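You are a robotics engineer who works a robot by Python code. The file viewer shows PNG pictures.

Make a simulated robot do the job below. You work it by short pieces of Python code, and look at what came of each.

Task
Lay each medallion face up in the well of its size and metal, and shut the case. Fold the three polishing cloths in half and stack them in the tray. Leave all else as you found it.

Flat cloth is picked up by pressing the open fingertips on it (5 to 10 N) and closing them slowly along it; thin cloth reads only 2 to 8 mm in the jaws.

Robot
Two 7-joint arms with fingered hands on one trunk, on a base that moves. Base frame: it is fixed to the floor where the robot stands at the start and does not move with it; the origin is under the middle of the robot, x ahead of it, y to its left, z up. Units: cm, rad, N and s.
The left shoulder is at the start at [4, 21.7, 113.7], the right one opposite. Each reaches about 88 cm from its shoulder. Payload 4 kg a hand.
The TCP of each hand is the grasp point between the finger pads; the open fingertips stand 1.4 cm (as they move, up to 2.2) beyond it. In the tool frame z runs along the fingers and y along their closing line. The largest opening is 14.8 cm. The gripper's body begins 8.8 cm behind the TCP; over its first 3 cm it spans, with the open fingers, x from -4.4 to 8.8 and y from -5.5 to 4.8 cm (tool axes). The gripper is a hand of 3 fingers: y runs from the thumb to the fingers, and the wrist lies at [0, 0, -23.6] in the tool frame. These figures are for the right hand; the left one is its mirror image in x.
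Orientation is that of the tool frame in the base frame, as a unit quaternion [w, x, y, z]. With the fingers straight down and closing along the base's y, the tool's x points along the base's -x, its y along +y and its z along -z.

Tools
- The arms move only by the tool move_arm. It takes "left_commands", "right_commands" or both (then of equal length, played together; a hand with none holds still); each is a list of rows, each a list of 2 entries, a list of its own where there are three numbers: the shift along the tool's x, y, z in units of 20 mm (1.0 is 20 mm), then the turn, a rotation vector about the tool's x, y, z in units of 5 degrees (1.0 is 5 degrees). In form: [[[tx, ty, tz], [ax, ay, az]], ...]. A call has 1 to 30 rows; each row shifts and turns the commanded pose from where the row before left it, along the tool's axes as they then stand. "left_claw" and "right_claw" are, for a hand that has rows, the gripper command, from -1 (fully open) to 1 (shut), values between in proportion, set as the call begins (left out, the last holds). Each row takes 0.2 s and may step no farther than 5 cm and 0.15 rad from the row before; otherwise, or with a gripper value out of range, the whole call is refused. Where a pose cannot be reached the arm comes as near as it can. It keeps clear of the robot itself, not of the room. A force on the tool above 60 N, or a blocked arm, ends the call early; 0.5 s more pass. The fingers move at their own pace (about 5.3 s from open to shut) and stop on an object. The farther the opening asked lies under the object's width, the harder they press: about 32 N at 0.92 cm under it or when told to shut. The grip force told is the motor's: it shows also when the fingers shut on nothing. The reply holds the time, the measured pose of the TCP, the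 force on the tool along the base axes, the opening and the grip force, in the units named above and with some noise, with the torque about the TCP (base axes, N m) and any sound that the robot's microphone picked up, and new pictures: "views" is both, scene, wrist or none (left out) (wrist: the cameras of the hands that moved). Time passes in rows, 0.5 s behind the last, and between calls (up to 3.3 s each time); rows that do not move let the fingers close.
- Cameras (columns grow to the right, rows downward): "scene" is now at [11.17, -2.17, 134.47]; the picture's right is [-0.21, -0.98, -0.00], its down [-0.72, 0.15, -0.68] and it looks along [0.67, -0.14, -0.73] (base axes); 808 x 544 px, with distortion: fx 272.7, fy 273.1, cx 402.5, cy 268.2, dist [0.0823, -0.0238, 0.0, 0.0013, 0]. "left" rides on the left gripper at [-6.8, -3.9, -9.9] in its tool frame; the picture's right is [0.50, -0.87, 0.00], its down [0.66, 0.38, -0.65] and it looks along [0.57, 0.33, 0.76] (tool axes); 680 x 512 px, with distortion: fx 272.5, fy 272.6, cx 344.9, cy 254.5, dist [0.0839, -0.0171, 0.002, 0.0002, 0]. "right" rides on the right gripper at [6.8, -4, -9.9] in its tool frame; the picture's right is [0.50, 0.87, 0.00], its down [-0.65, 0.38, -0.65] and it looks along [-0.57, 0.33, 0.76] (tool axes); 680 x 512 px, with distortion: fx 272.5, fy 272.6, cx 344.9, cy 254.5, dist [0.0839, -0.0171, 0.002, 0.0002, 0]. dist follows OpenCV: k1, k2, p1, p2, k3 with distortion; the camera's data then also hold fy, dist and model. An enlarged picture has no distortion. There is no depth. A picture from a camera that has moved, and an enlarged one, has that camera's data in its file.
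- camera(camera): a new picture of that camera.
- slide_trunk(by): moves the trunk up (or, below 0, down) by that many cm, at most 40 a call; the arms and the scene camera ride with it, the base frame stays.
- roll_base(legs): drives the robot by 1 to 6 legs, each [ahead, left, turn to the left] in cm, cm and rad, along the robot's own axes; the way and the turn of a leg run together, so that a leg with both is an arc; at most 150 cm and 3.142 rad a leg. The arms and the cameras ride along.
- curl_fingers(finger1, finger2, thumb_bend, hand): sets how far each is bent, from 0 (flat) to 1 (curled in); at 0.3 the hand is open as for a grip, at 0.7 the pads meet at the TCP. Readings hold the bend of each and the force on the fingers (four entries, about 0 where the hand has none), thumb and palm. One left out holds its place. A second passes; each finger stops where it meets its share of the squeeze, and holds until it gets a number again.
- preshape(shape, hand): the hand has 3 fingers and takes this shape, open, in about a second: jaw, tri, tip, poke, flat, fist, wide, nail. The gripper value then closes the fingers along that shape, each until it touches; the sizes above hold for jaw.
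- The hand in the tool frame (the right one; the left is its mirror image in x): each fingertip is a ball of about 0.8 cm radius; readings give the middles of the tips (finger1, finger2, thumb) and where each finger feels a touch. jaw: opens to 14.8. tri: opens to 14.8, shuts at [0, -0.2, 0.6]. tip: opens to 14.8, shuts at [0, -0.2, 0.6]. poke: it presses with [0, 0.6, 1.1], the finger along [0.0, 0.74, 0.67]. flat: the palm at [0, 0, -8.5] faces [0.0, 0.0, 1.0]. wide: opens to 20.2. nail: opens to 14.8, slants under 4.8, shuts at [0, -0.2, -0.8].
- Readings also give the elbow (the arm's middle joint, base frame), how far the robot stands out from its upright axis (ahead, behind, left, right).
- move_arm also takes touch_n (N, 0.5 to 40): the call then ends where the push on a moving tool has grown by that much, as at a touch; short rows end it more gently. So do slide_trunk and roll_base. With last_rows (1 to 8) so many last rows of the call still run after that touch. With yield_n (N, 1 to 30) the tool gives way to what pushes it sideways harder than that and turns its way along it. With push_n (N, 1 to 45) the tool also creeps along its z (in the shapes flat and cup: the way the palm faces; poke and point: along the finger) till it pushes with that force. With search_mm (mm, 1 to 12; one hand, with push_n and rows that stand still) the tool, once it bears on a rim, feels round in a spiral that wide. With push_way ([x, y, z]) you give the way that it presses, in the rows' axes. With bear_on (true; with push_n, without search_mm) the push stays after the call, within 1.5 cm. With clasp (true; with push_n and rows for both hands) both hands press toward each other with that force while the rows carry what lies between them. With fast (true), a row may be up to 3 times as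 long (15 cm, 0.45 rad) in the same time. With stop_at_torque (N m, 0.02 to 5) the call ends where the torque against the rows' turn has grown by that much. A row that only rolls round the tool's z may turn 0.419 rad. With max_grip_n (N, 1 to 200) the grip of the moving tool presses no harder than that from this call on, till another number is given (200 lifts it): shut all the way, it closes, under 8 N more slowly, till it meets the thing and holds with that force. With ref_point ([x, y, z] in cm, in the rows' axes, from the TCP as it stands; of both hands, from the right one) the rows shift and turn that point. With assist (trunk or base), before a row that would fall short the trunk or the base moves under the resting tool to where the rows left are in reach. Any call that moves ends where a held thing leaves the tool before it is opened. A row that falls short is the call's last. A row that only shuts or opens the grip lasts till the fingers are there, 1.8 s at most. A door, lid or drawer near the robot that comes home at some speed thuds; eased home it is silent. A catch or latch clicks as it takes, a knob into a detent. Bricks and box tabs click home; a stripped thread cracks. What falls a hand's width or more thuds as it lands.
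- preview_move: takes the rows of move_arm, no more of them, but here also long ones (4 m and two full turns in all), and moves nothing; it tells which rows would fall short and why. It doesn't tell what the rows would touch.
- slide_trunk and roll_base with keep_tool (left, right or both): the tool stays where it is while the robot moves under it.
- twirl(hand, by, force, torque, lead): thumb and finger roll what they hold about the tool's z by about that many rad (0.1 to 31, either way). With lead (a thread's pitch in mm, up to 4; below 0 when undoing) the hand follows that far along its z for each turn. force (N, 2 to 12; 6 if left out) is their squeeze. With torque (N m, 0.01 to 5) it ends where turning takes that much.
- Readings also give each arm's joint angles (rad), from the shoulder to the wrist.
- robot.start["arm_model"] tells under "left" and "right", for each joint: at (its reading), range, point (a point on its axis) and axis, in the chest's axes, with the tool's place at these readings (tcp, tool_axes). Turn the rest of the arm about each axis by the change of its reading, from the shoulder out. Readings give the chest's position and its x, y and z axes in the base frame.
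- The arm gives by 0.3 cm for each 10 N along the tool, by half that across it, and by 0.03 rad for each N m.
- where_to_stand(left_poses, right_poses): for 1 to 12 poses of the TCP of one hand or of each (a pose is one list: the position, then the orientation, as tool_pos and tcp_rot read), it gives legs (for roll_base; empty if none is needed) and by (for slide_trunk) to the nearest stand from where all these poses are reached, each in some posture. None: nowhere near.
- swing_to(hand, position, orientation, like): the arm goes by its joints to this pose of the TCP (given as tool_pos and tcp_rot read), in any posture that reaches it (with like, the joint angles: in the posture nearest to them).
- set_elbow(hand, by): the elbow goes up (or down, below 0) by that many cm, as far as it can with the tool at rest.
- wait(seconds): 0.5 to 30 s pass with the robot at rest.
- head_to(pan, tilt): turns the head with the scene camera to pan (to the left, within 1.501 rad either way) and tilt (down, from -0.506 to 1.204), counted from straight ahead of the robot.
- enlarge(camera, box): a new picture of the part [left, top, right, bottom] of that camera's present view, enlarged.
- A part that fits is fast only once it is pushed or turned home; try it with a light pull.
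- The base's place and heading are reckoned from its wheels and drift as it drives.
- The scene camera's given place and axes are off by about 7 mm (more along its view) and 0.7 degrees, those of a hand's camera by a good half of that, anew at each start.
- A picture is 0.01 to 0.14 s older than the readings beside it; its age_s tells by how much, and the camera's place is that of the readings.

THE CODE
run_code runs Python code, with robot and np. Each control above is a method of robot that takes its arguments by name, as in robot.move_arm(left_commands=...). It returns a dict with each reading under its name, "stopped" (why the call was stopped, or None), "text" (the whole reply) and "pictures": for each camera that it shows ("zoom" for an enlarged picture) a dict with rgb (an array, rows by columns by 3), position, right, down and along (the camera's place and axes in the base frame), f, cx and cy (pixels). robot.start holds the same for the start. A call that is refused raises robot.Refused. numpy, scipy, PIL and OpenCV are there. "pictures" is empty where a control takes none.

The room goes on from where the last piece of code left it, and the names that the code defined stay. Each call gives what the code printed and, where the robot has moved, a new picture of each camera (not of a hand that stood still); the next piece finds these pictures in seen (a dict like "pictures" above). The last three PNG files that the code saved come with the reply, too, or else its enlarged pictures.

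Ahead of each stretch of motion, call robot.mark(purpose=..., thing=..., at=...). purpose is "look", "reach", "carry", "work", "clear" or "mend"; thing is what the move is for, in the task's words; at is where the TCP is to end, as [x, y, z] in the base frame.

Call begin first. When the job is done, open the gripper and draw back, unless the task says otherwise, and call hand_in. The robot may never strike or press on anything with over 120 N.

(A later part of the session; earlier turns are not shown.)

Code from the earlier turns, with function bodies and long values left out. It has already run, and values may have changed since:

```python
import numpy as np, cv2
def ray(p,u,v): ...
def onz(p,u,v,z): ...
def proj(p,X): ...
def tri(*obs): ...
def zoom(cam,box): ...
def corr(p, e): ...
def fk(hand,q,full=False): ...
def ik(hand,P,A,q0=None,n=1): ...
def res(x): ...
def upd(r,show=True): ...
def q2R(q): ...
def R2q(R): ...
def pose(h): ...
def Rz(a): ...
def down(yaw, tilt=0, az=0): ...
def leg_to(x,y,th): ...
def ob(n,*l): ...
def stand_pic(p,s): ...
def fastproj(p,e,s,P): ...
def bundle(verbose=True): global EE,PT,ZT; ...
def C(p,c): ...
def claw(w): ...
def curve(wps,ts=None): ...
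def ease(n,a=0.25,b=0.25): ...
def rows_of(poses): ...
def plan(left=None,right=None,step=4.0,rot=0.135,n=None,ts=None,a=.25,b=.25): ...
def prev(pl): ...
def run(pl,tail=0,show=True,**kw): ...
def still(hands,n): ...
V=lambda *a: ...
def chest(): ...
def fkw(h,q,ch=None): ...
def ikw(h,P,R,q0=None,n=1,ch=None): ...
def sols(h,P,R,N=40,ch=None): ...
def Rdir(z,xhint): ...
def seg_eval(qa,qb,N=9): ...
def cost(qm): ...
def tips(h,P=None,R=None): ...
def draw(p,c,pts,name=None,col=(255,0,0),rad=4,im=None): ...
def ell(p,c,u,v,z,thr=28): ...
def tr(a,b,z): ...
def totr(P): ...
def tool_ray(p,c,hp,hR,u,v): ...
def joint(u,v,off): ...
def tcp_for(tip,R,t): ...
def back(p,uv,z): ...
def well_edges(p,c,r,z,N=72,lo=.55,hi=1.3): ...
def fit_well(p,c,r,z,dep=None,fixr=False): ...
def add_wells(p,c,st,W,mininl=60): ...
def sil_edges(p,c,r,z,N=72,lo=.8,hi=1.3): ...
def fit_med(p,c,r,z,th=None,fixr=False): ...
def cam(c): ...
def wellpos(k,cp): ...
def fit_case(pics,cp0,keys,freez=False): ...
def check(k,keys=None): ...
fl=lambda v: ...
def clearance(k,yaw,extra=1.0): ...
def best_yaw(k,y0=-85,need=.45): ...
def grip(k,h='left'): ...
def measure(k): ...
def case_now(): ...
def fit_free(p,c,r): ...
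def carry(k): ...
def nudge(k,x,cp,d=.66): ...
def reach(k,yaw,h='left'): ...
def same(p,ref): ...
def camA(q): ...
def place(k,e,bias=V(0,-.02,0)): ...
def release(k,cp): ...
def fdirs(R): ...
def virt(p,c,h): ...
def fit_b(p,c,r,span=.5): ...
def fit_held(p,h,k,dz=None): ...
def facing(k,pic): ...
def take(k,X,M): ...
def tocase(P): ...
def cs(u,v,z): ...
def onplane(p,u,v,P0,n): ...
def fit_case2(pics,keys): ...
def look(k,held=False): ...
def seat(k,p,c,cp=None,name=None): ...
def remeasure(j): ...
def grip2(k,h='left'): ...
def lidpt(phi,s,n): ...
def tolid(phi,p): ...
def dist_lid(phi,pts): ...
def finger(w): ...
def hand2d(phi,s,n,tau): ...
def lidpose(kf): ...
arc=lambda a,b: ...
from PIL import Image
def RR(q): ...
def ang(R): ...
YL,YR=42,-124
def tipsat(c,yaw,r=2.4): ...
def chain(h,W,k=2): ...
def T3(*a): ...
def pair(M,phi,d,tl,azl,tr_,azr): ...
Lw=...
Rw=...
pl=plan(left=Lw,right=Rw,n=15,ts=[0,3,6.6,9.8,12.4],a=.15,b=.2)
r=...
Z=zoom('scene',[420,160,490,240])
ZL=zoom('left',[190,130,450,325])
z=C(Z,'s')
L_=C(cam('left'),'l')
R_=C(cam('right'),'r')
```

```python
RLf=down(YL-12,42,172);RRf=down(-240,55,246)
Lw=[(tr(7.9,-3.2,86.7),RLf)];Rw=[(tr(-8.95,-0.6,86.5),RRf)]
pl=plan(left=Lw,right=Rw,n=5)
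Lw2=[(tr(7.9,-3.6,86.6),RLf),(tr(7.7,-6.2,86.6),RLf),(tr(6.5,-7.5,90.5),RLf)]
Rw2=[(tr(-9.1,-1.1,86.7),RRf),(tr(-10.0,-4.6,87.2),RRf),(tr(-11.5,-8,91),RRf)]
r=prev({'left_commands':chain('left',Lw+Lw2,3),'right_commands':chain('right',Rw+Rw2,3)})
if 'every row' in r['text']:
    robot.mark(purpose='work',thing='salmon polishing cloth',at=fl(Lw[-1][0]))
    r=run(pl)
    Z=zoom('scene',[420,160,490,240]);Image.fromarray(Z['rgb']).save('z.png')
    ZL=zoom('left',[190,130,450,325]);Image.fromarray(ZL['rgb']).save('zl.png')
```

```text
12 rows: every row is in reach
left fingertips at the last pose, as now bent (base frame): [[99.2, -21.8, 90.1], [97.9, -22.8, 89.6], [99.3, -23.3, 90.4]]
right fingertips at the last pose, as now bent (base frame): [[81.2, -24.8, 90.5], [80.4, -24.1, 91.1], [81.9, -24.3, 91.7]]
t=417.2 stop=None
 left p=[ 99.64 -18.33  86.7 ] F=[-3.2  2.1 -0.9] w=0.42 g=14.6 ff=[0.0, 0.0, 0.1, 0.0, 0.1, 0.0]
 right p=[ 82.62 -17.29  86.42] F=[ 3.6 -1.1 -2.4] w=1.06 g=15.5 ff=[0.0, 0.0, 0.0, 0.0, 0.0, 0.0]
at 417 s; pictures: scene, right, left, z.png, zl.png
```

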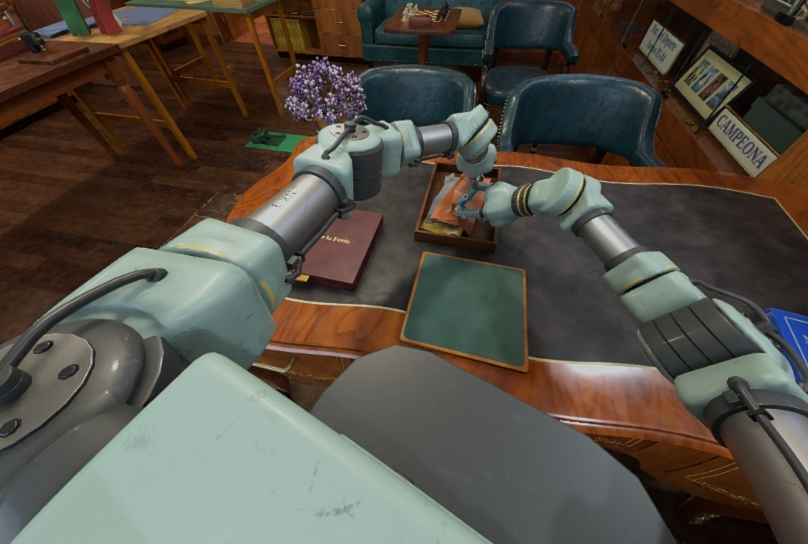

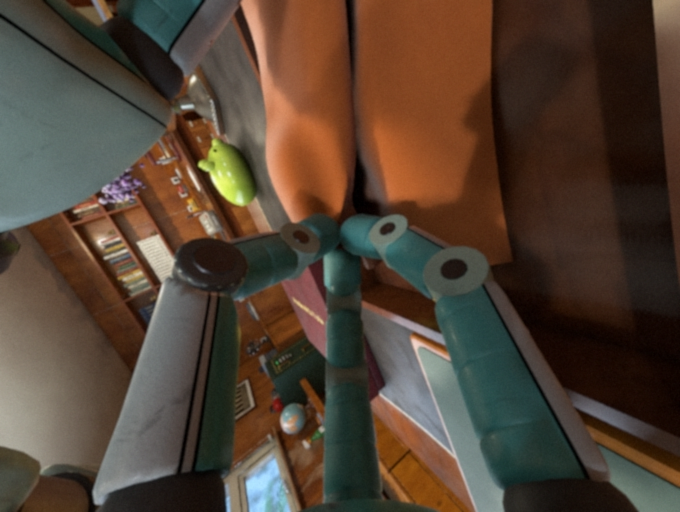

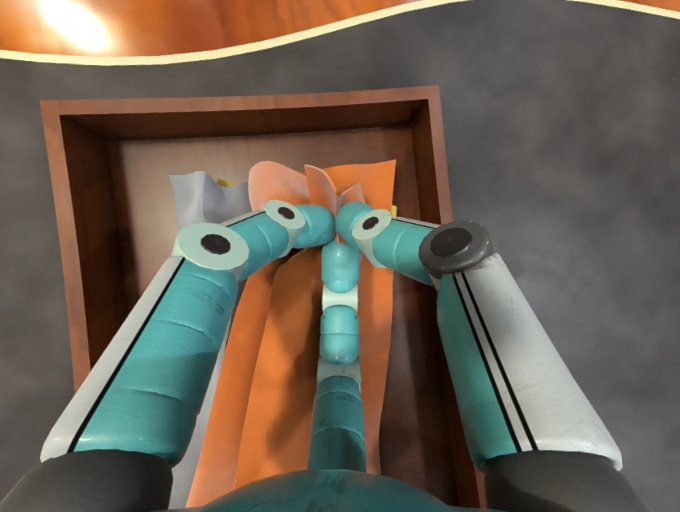

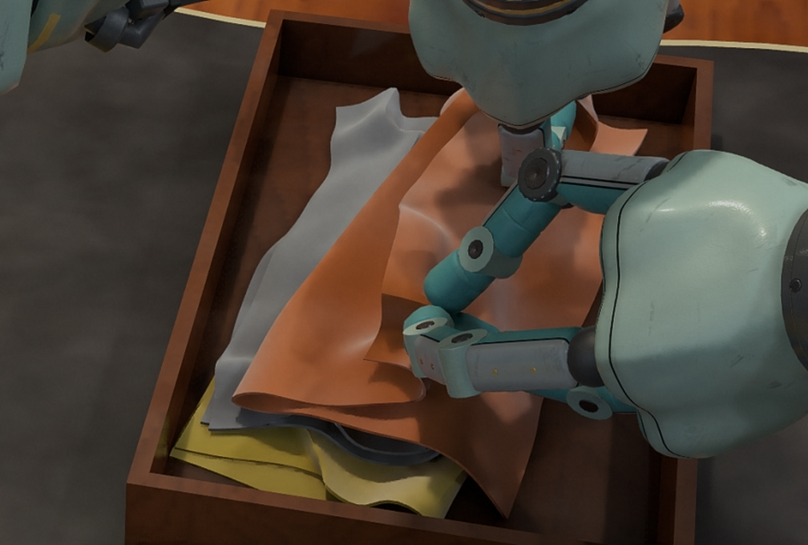

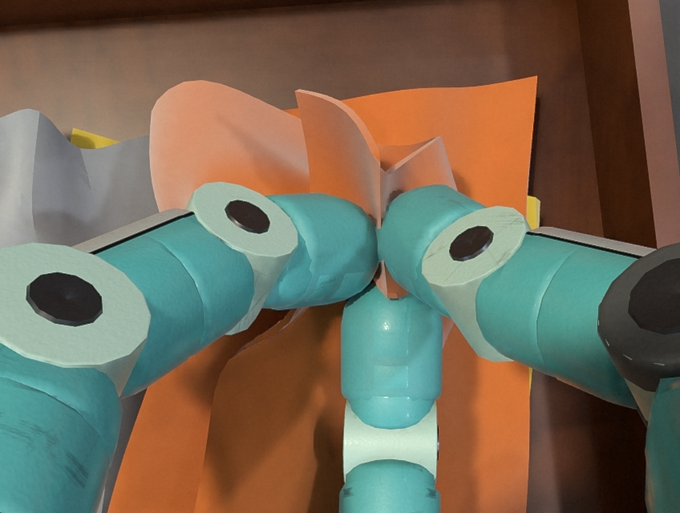

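```python
Lw=[(tr(7.6,-0.5,93),down(YL-6,43,165)),(tr(7.1,1.0,100),down(YL,44,157)),(tr(6.6,5.5,106.2),down(YL,45,153)),(tr(6.5,12.2,105.8),down(YL,45,152)),(tr(6.5,12.9,101.9),down(YL,45,152))]
Rw=[(tr(-9.45,1.2,93),down(-243,51,238)),(tr(-10.0,2.4,100),down(-246,47,229)),(tr(-10.55,6.6,106.4),down(-246,45,224)),(tr(-10.7,13.0,106.1),down(-246,46,224)),(tr(-10.7,13.7,102.3),down(-246,46,224))]
pl=plan(left=Lw,right=Rw,n=26,ts=[0,7,14,22,30,36],a=.12,b=.22)
Lw2=[(tr(6.5,7.5,100.6),down(YL,45,152)),(tr(6.6,0.3,97.3),down(YL,46,152)),(tr(6.8,-5.5,93.8),down(YL,48,152)),(tr(7.5,-8.5,92),down(YL,52,152))]
Rw2=[(tr(-10.65,8.8,101),down(-246,45,224)),(tr(-10.5,2,97.7),down(-246,44,224)),(tr(-10.25,-3.6,94.2),down(-246,44,224)),(tr(-9.5,-6,92),down(-246,44,224))]
r2=prev({'left_commands':chain('left',Lw+Lw2,3),'right_commands':chain('right',Rw+Rw2,3)})
r=prev(pl)
if 'every row' in r['text'] and 'every row' in r2['text']:
    robot.mark(purpose='mend',thing='salmon polishing cloth',at=fl(Lw[-1][0]))
    r=run(pl,tail=2)
    Z=zoom('scene',[375,120,525,270]);Image.fromarray(Z['rgb']).save('z.png')
```

```text
27 rows: every row is in reach
left fingertips at the last pose, as now bent (base frame): [[100.3, -23.0, 91.3], [99.1, -24.1, 91.2], [100.4, -24.2, 92.1]]
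right fingertips at the last pose, as now bent (base frame): [[83.1, -22.8, 91.6], [82.4, -21.8, 92.0], [83.7, -22.1, 92.7]]
26 rows: every row is in reach
left fingertips at the last pose, as now bent (base frame): [[97.3, -1.7, 101.2], [96.1, -2.9, 101.2], [97.5, -3.0, 102.0]]
right fingertips at the last pose, as now bent (base frame): [[80.1, -3.3, 102.0], [79.4, -2.3, 102.4], [80.8, -2.6, 103.1]]
t=423.0 stop=None
 left p=[ 96.81  -2.42 101.96] F=[-1.2  0.4  0.8] w=0.42 g=14.8 ff=[0.0, 0.0, 0.1, 0.1, 0.1, 0.0]
 right p=[ 79.58  -3.07 102.38] F=[ 2.8 -0.5 -1.7] w=1.02 g=15.2 ff=[0.0, 0.0, 0.0, 0.1, 0.0, 0.0]
at 423 s; pictures: scene, right, left, z.png
```

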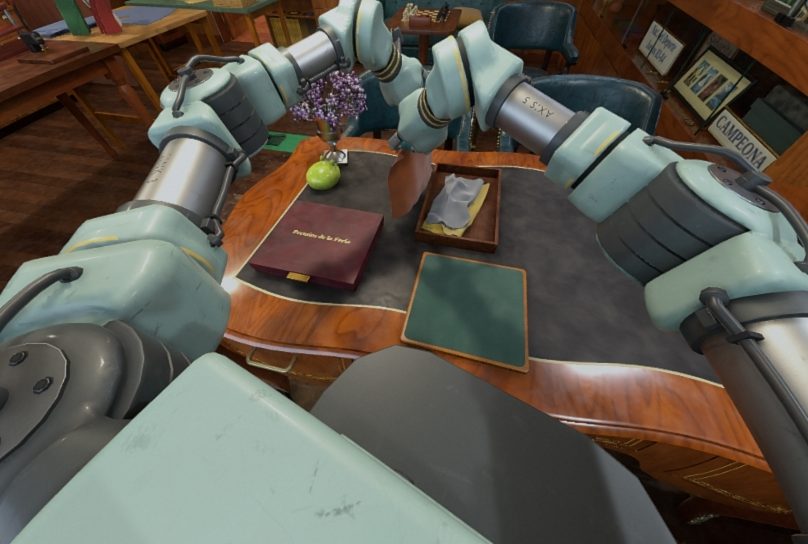

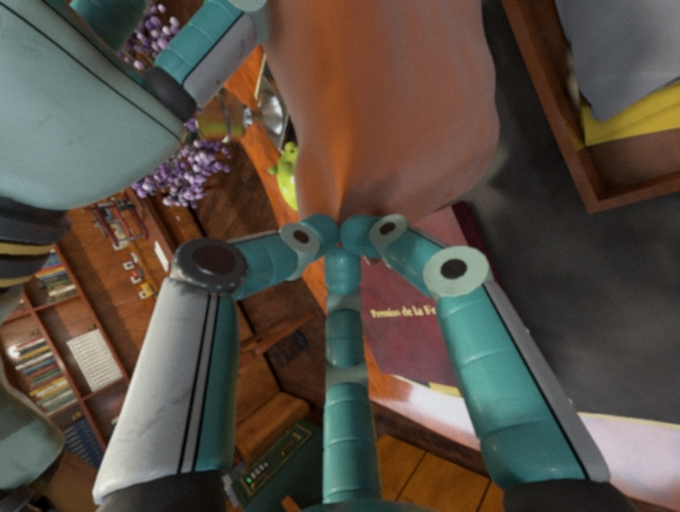

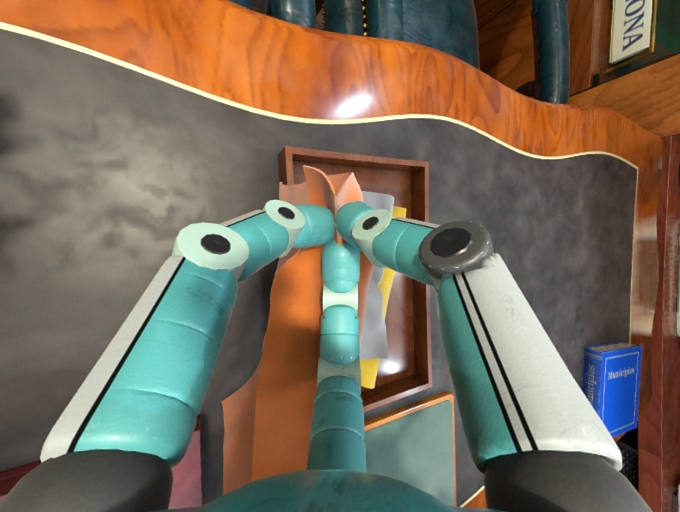

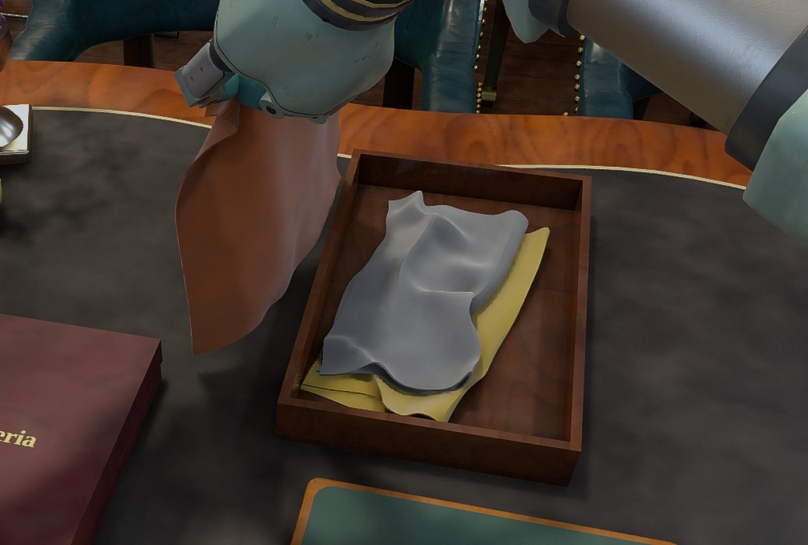

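```python
Z=zoom('scene',[420,165,500,245]);Image.fromarray(Z['rgb']).save('z.png')
Z2=zoom('scene',[375,120,525,270])
a=cam('left');b=cam('right');L_=C(a,'l');R_=C(b,'r');z2=C(Z2,'s')
ZL=zoom('left',[260,140,450,420]);Image.fromarray(ZL['rgb']).save('zl.png')
o=tri((z2,193,355),(L_,222,401));print(totr(o[0]),o[1])
print([totr(onz(L_,279,183,h)) for h in(81.5,82.5,83.5)])
for u,v in((498,140),(495,80),(485,10)): print([totr(onz(R_,u,v,h)) for h in(82,)])
for u,v,h in((320,373,81.8),(481,358,81.7),(470,385,81.7),(420,390,81.7),(472,292,82.6),(527,215,81.6),(388,201,81),(420,191,83.2),(549,228,81),(448,420,81),(300,387,80.7)): print((u,v),totr(onz(z2,u,v,h)))
```

```text
[-10.55  17.31  81.44] [0.01, 0.01]
[array([12.51, 10.37, 81.5 ]), array([12.32, 10.62, 82.5 ]), array([12.13, 10.87, 83.5 ])]
[array([-7.95, 13.79, 82.  ])]
[array([-3.52, 12.4 , 82.  ])]
[array([ 1.34, 11.4 , 82.  ])]
(320, 373) [-10.75   7.85  81.8 ]
(481, 358) [-6.48 -3.19 81.7 ]
(470, 385) [-9.49 -2.69 81.7 ]
(420, 390) [-10.78   0.68  81.7 ]
(472, 292) [-0.26 -1.8  82.6 ]
(527, 215) [12.17 -5.34 81.6 ]
(388, 201) [12.56  6.26 81.  ]
(420, 191) [11.19  3.64 83.2 ]
(549, 228) [11.64 -7.3  81.  ]
(448, 420) [-12.58  -1.59  81.  ]
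(300, 387) [-11.33   9.14  80.7 ]
at 423 s; pictures: z.png, zl.png
```

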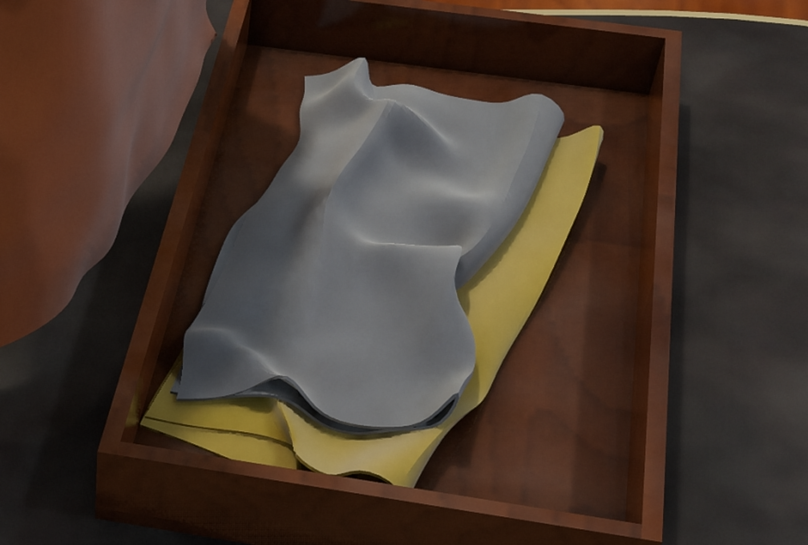

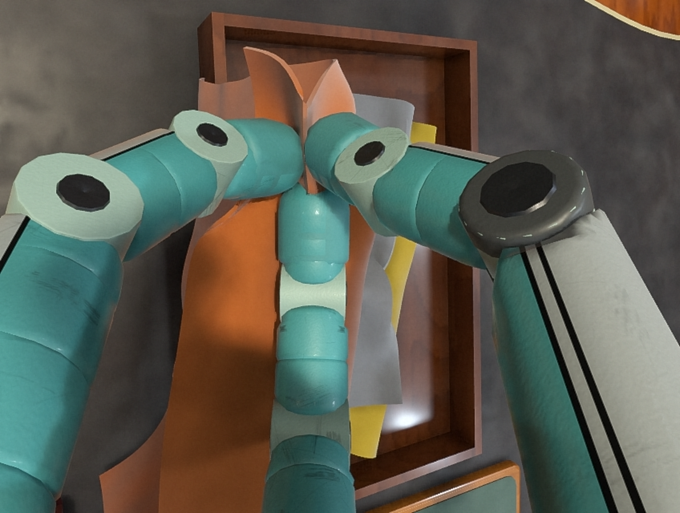

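```python
robot.mark(purpose='work',thing='salmon polishing cloth',at=fl(tr(6.9,-5.0,94.8)))
Lw=[(tr(6.5,6.2,101.1),down(YL,45,152)),(tr(6.6,0.7,99.0),down(YL,46,152)),(tr(6.9,-5.0,94.8),down(YL,48,152))]
Rw=[(tr(-10.7,7.2,101.7),down(-246,45,224)),(tr(-10.55,2.0,99.7),down(-246,44,224)),(tr(-10.25,-3.5,95.3),down(-246,44,224))]
pl=plan(left=Lw,right=Rw,n=21,ts=[0,6.6,12.2,19.3],a=.12,b=.2)
r=prev(pl)
if 'every row' in r['text']:
    r=run(pl)
    Z=zoom('scene',[395,140,525,260]);Image.fromarray(Z['rgb']).save('z.png')
```

```text
21 rows: every row is in reach
left fingertips at the last pose, as now bent (base frame): [[99.4, -19.6, 94.1], [98.2, -20.7, 94.1], [99.6, -20.9, 95.0]]
right fingertips at the last pose, as now bent (base frame): [[82.2, -20.5, 94.8], [81.5, -19.5, 95.3], [82.9, -19.7, 96.1]]
t=427.9 stop=None
 left p=[ 98.86 -20.31  94.93] F=[-2.1  1.4  0.6] w=0.42 g=15.2 ff=[0.1, 0.0, 0.0, 0.0, 0.0, 0.1]
 right p=[ 81.59 -20.32  95.38] F=[ 3.9 -1.1 -1.4] w=1.02 g=15.1 ff=[0.0, 0.1, 0.0, 0.1, 0.0, 0.0]
at 428 s; pictures: scene, right, left, z.png
```

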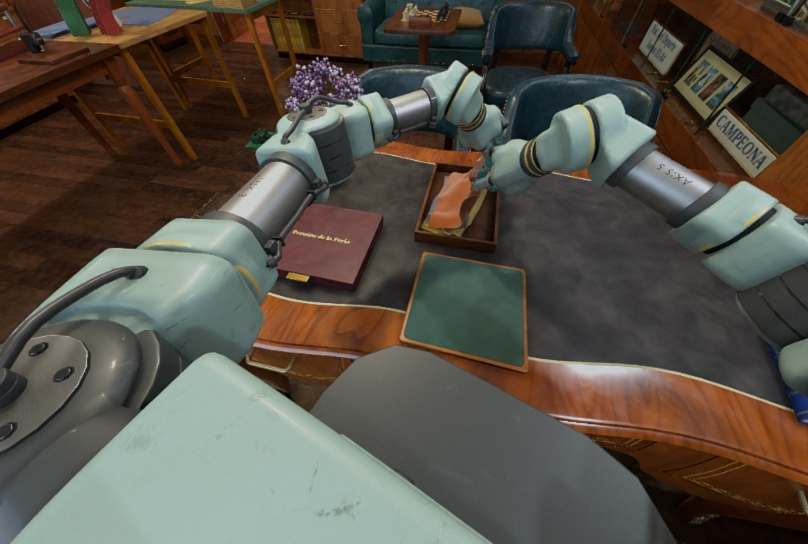

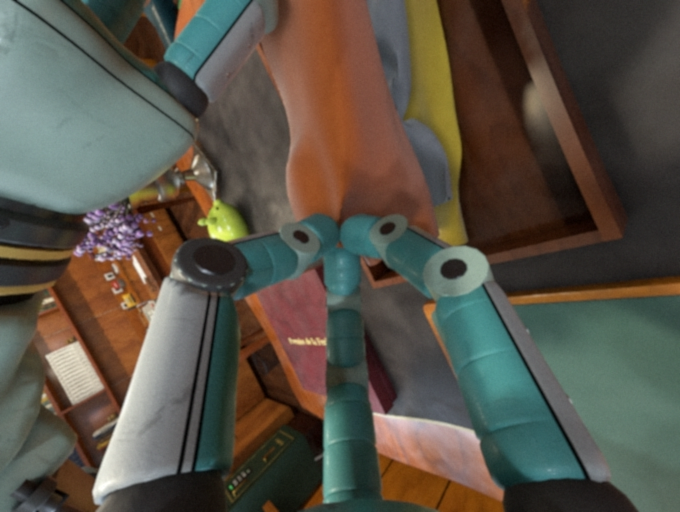

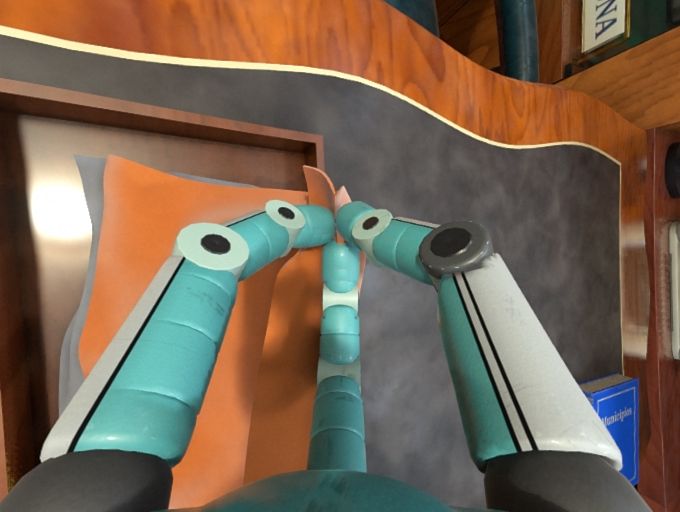

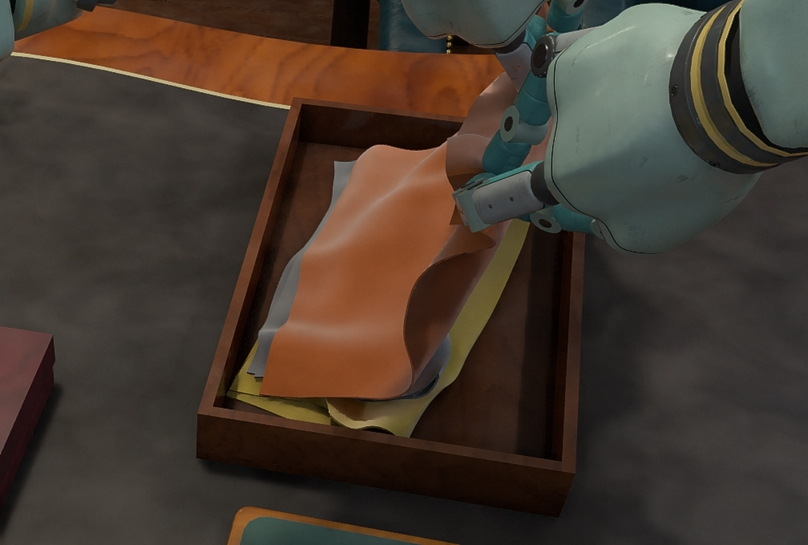

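```python
z=C(Z,'s');L_=C(seen['left'],'l')
o=tri((z,356,161),(L_,108,155));print('far',totr(o[0]),o[1])
print('near',[totr(onz(z,260,395,h)) for h in(81.7,82.2)])
for u,v in((275,335),(300,268),(330,215),(400,398)): print(totr(onz(z,u,v,82.3)))
Lw=[(tr(7.1,-6.6,92.6),down(YL,49,152)),(tr(7.3,-7.6,90.6),down(YL,50,152))]
Rw=[(tr(-10.05,-5.3,92.9),down(-246,44,224)),(tr(-9.85,-6.5,90.6),down(-246,44,224))]
pl=plan(left=Lw,right=Rw,n=7,ts=[0,1,1.85],a=.25,b=.3)
r=prev(pl)
if 'every row' in r['text']:
    robot.mark(purpose='work',thing='salmon polishing cloth',at=fl(Lw[-1][0]))
    r=run(pl)
    Z=zoom('scene',[405,150,515,255]);Image.fromarray(Z['rgb']).save('z.png')
```

```text
far [13.29  4.85 80.8 ] [0.12, 0.12]
near [array([-12.05,   7.08,  81.7 ]), array([-12.58,   7.01,  82.2 ])]
[-7.5   7.06 82.3 ]
[-1.04  6.64 82.3 ]
[ 4.71  5.64 82.3 ]
[-11.19  -0.67  82.3 ]
7 rows: every row is in reach
left fingertips at the last pose, as now bent (base frame): [[100.0, -22.1, 89.8], [98.8, -23.2, 89.8], [100.2, -23.3, 90.7]]
right fingertips at the last pose, as now bent (base frame): [[82.9, -23.4, 90.1], [82.1, -22.4, 90.5], [83.6, -22.6, 91.3]]
t=430.1 stop=None
 left p=[ 99.47 -22.79  90.57] F=[-2.7  1.2  0. ] w=0.42 g=15.0 ff=[0.1, 0.1, 0.0, 0.1, 0.0, 0.1]
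 right p=[ 82.26 -23.26  90.57] F=[ 2.8 -0.7 -1.7] w=1.02 g=14.9 ff=[0.1, 0.0, 0.0, 0.0, 0.1, 0.1]
at 430 s; pictures: scene, right, left, z.png
```

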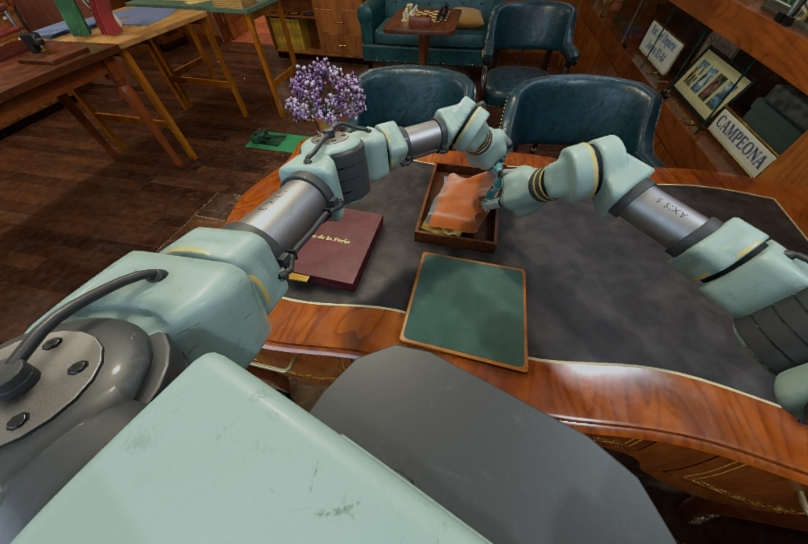

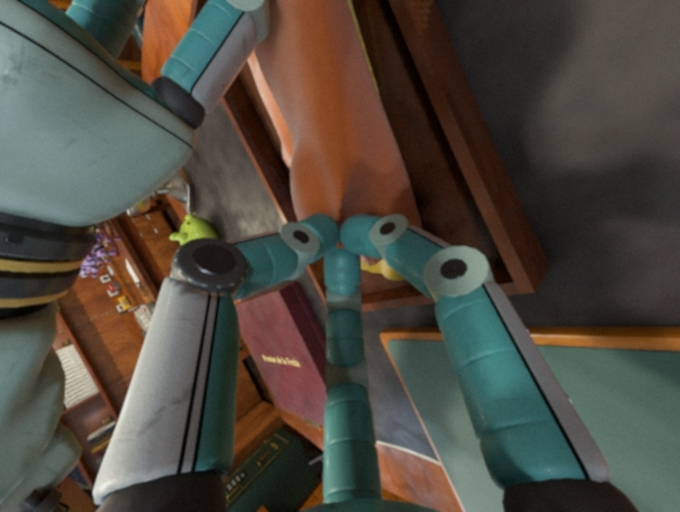

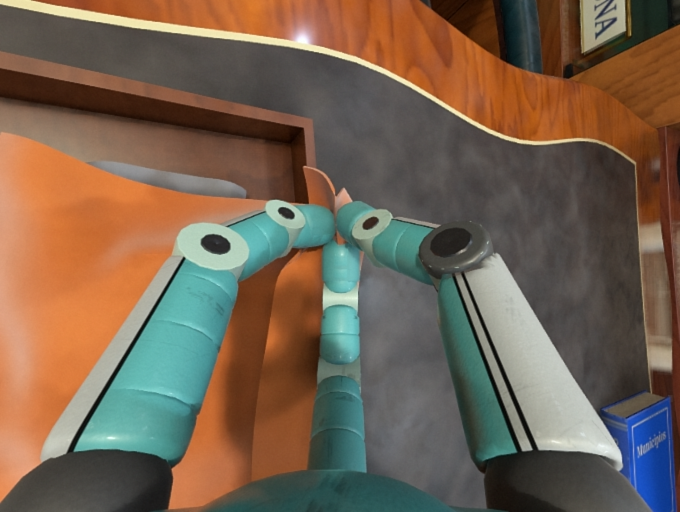

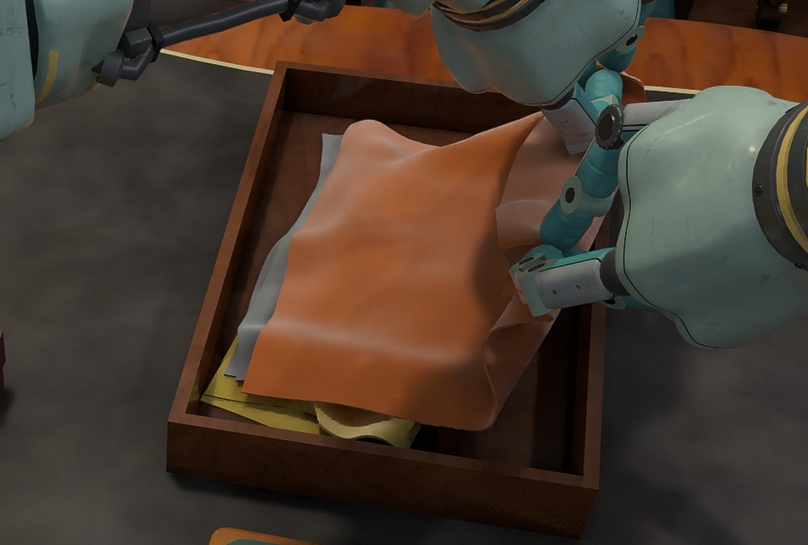

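```python
Lw=[(tr(7.5,-3.8,90.0),down(YL,48,154)),(tr(7.7,0.2,88.6),down(YL,46,157)),(tr(7.85,3.3,86.9),down(YL,44,160)),(tr(7.85,2.8,85.4),down(YL,43,161))]
Rw=[(tr(-9.6,-2.4,89.9),down(-246,45,226)),(tr(-9.4,1.9,88.4),down(-246,46,229)),(tr(-9.2,5.1,86.6),down(-246,47,232)),(tr(-9.2,4.7,85.1),down(-246,47,232))]
pl=plan(left=Lw,right=Rw,n=17,ts=[0,4.2,8.7,12.6,15],a=.2,b=.2)
r=prev(pl)
if 'every row' in r['text']:
    robot.mark(purpose='work',thing='salmon polishing cloth',at=fl(Lw[-1][0]))
    r=run(pl)
    Z=zoom('scene',[410,160,500,250]);Image.fromarray(Z['rgb']).save('z.png')
    ZL=zoom('left',[190,130,490,355]);Image.fromarray(ZL['rgb']).save('zl.png')
```

```text
17 rows: every row is in reach
left fingertips at the last pose, as now bent (base frame): [[99.5, -11.5, 84.7], [98.4, -12.7, 84.6], [99.8, -12.9, 85.3]]
right fingertips at the last pose, as now bent (base frame): [[82.5, -12.0, 84.5], [81.7, -11.0, 85.2], [83.2, -11.3, 85.9]]
t=434.1 stop=None
 left p=[ 99.08 -12.27  85.34] F=[-1.6  1.3  0.2] w=0.42 g=15.0 ff=[0.0, 0.1, 0.1, 0.1, 0.1, 0.0]
 right p=[ 81.84 -11.85  85.11] F=[ 2.9 -1.2 -1.4] w=1.02 g=14.9 ff=[0.1, 0.0, 0.1, 0.1, 0.0, 0.0]
at 434 s; pictures: scene, right, left, z.png, zl.png
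```

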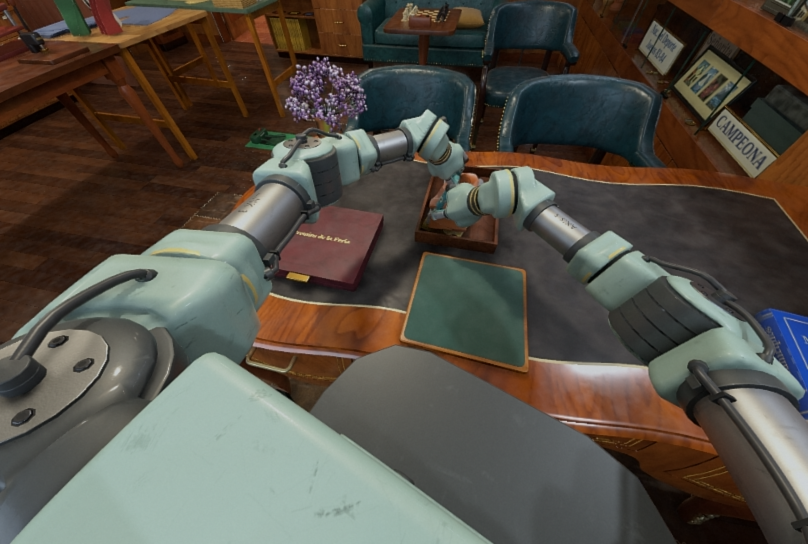

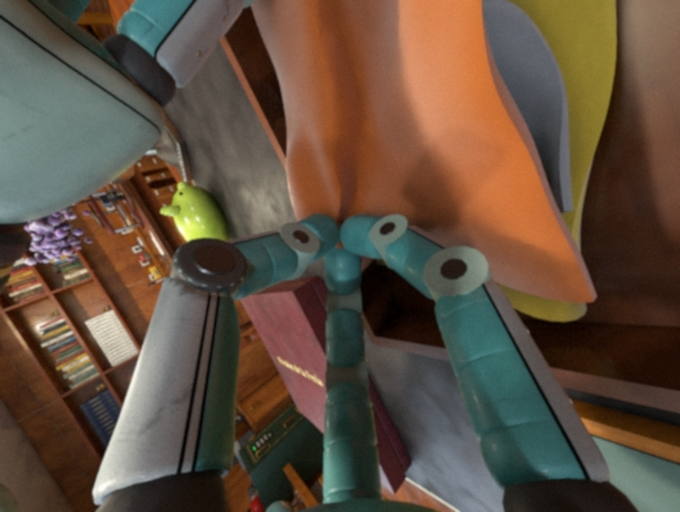

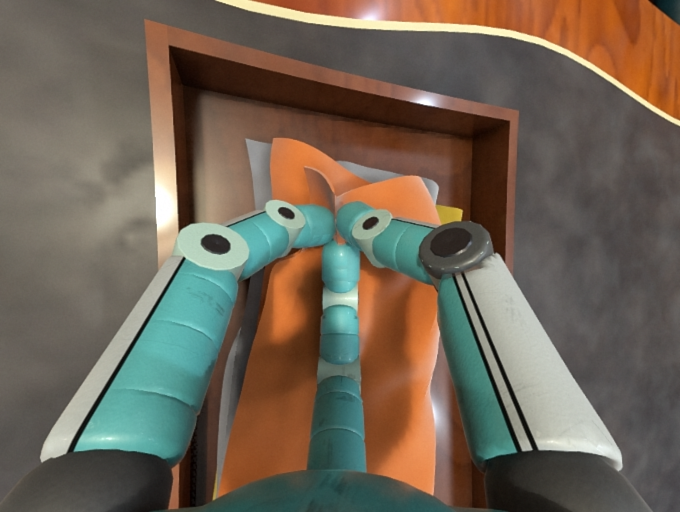

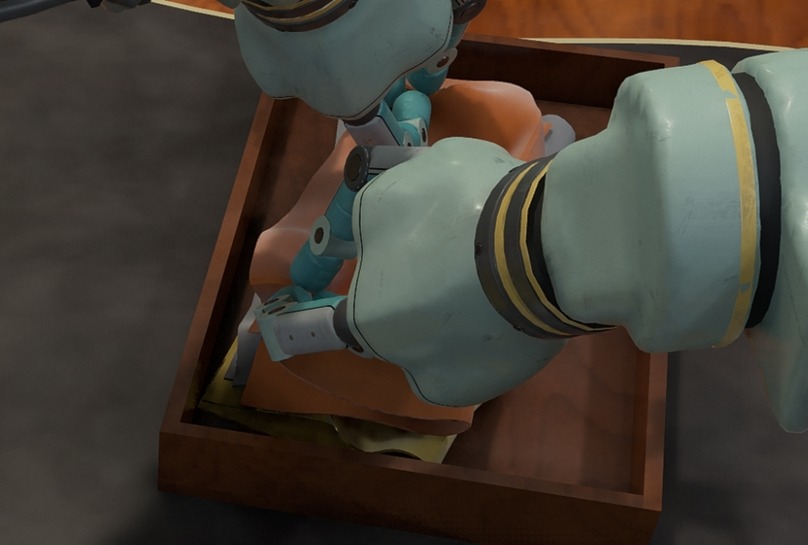

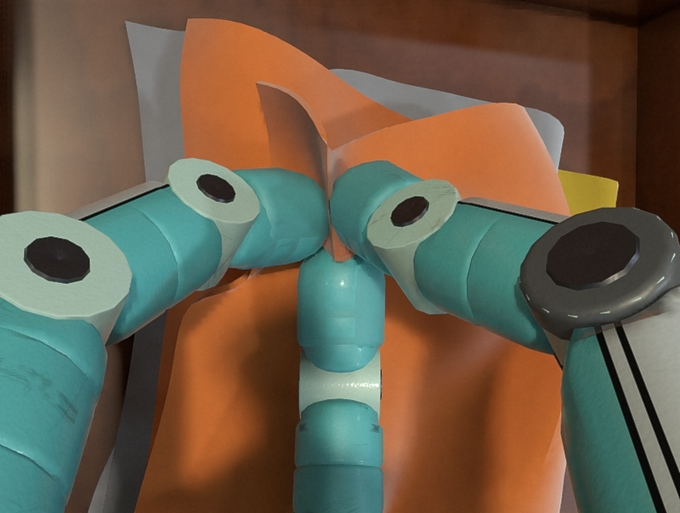

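```python
robot.mark(purpose='clear',thing='salmon polishing cloth',at=fl(tr(5,3,93)))
pL,RL=pose('left');pR,RR_=pose('right')
pl=plan(left=[(tr(8.0,2.9,86.0),RL),(tr(7.6,3.0,88),RL),(tr(5,3,93),down(YL+4,40,158))],right=[(tr(-9.45,4.7,85.8),RR_),(tr(-9.9,4.3,87.8),RR_),(tr(-12.5,0.5,93),down(-240,42,228))],n=14,ts=[0,6.5,9.5,14],a=.02,b=.1)
r=prev(pl)
if 'every row' in r['text']:
    r=run(pl,left_claw=claw(4.5),right_claw=claw(4.5))
    Z=zoom('scene',[405,150,525,260]);Image.fromarray(Z['rgb']).save('z.png')
```

```text
14 rows: every row is in reach
left fingertips at the last pose, as now bent (base frame): [[96.6, -11.7, 92.3], [95.4, -13.0, 92.3], [96.9, -13.1, 93.0]]
right fingertips at the last pose, as now bent (base frame): [[79.7, -16.7, 92.5], [78.9, -15.7, 92.9], [80.3, -15.8, 93.8]]
t=438.2 stop=None
 left p=[ 96.21 -12.48  93.02] F=[ 1.3  0.8 -0.6] w=4.58 g=0.0 ff=[0.2, 0.0, 0.0, 0.0, 0.0, 0.0]
 right p=[ 78.98 -16.53  92.98] F=[ 0.2 -0.6 -1.6] w=4.51 g=0.2 ff=[0.0, 0.0, 0.0, 0.0, 0.0, 0.0]
at 438 s; pictures: scene, right, left, z.png
```

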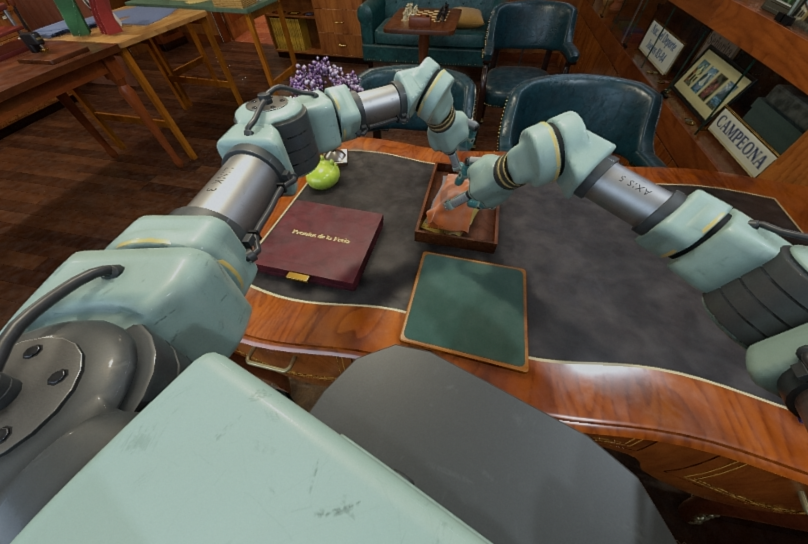

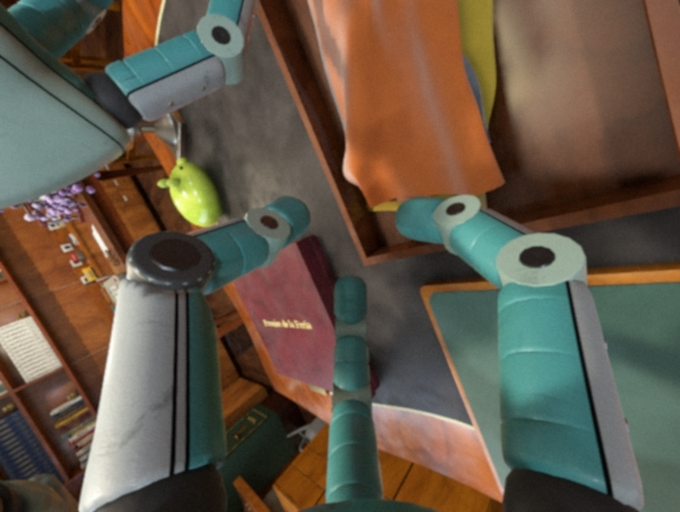

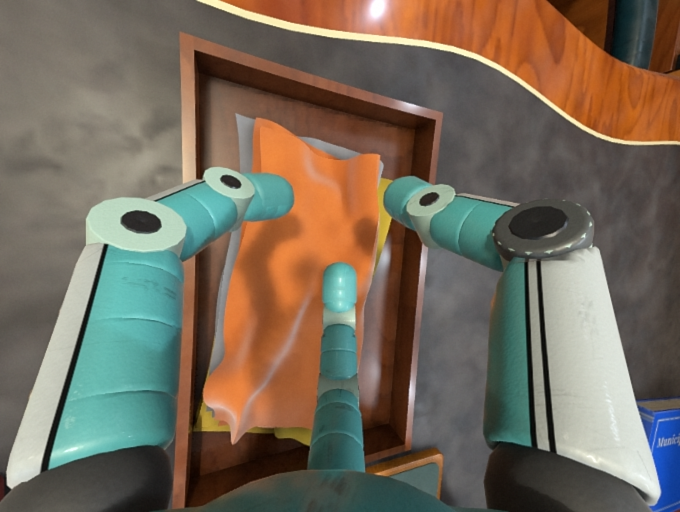

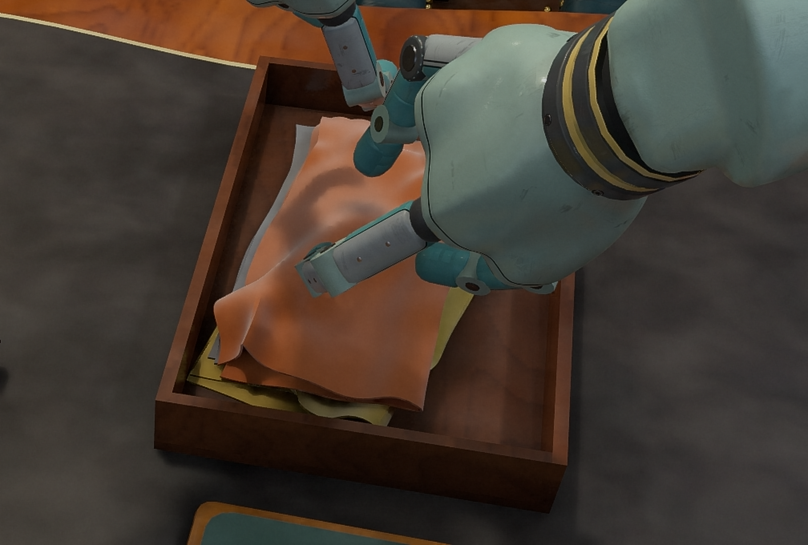

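```python
robot.mark(purpose='clear',thing='polishing cloths in the tray',at=[64,22,104])
pl=plan(left=[(V(86,-2,99),down(46,30,158)),(V(64,22,104),down(46,5,158))],right=[(V(72,-28,98),down(-236,30,228)),(V(58,-52,104),down(-225,5,228))],step=4.0,ts=[0,16,46])
r=prev(pl)
if 'every row' in r['text']:
    r=run(pl,left_claw=-1,right_claw=-1,tail=3)
    Z=zoom('scene',[405,155,515,258]);Image.fromarray(Z['rgb']).save('z.png')
    K=zoom('scene',[235,130,400,305]);Image.fromarray(K['rgb']).save('k.png')
```

```text
16 rows: every row is in reach
left fingertips at the last pose, as now bent (base frame): [[64.7, 25.0, 103.2], [61.1, 21.2, 103.0], [66.1, 19.9, 103.5]]
right fingertips at the last pose, as now bent (base frame): [[58.9, -55.0, 103.3], [55.1, -51.1, 103.4], [60.3, -49.7, 103.8]]
t=442.6 stop=None
 left p=[ 63.91  21.99 103.82] F=[ 0.7  1.  -0.7] w=14.72 g=0.2 ff=[0.1, 0.1, 0.0, 0.0, 0.0, 0.0]
 right p=[ 58.03 -52.04 104.14] F=[0.6 0.1 0.2] w=14.69 g=0.0 ff=[0.1, 0.0, 0.1, 0.1, 0.0, 0.1]
at 443 s; pictures: scene, right, left, z.png, k.png
```

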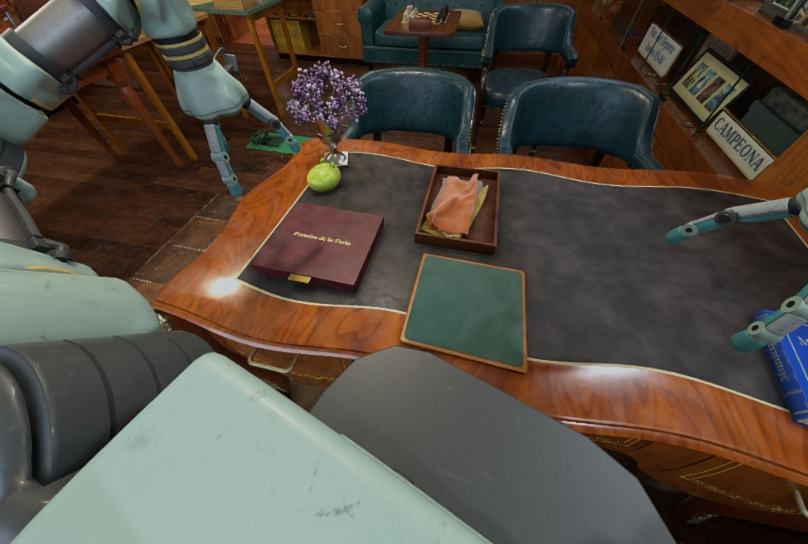

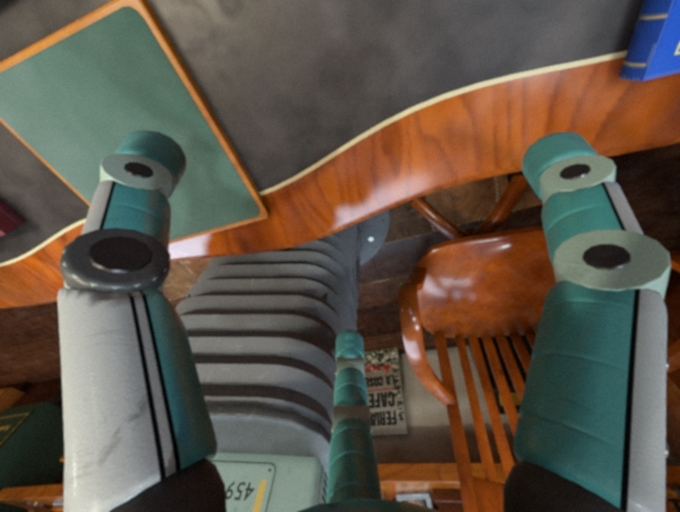

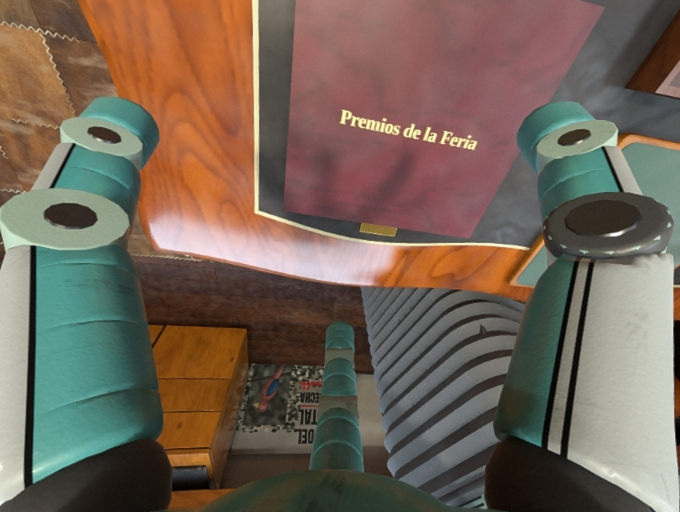

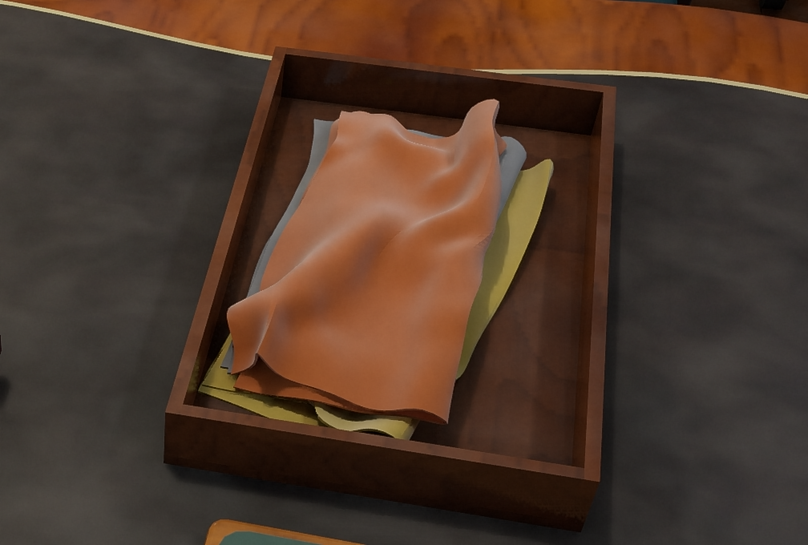

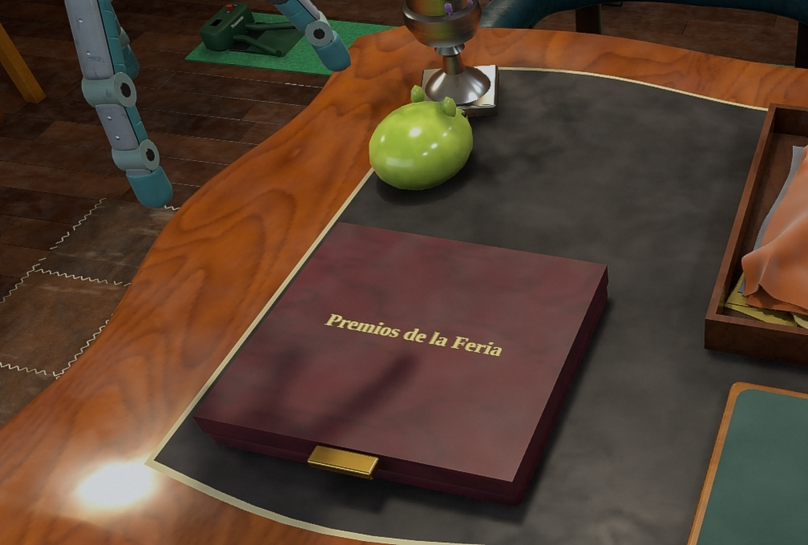

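```python
k=C(K,'s');a=cam('left');L_=C(a,'l');z=C(Z,'s')
for n,p,q in(('front-left',(194,417),(284,210)),('front-right',(513,481),(470,238)),('back-right',(607,265),(605,7))):
    o=tri((k,*p),(L_,*q));print(n,o[0],o[1])
# the left camera as it stood after letting go
P1,R1=pose('left');P0=V(96.21,-12.48,93.02);R0=down(YL+4,40,158);M=R0@R1.T
a0=dict(a);a0['position']=P0+M@(np.array(a['position'])-P1)
for kk in('right','down','along'):a0[kk]=M@np.array(a[kk])
L0=C(a0,'l')
for n,p,q in(('far-right peak',(497,100),(380,156)),('far-left',(341,111),(257,118)),('near-left top',(232,372),(204,402)),('near hump',(257,353),(234,443)),('left hump',(228,308),(208,370)),('grey far-left',(314,120),(236,114))):
    o=tri((z,*p),(L0,*q));print(n,totr(o[0]),o[1])
print('near-left lower',totr(onz(z,235,388,81.7)),'near-right',totr(onz(z,448,423,82)))
K2=zoom('scene',[245,235,375,300]);Image.fromarray(K2['rgb']).save('k.png')
Z2=zoom('scene',[435,160,495,200]);Image.fromarray(Z2['rgb']).save('z.png')
Z3=zoom('scene',[415,205,485,250]);Image.fromarray(Z3['rgb']).save('z3.png')
```

```text
front-left [53.33 25.29 83.28] [0.05, 0.05]
front-right [55.47  0.43 83.39] [0.07, 0.07]
back-right [78.35  2.41 83.33] [0.04, 0.04]
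far-right peak [11.05 -3.37 84.83] [0.1, 0.1]
far-left [12.93  5.37 81.62] [0.02, 0.02]
near-left top [-9.34  8.06 80.34] [0.3, 0.3]
near hump [-11.04   6.27  83.42] [0.12, 0.12]
left hump [-6.11  8.41 81.71] [0.25, 0.25]
grey far-left [13.17  6.83 80.64] [0.11, 0.11]
near-left lower [-11.9    7.22  81.7 ] near-right [-12.31  -3.22  82.  ]
at 443 s; pictures: k.png, z.png, z3.png
```

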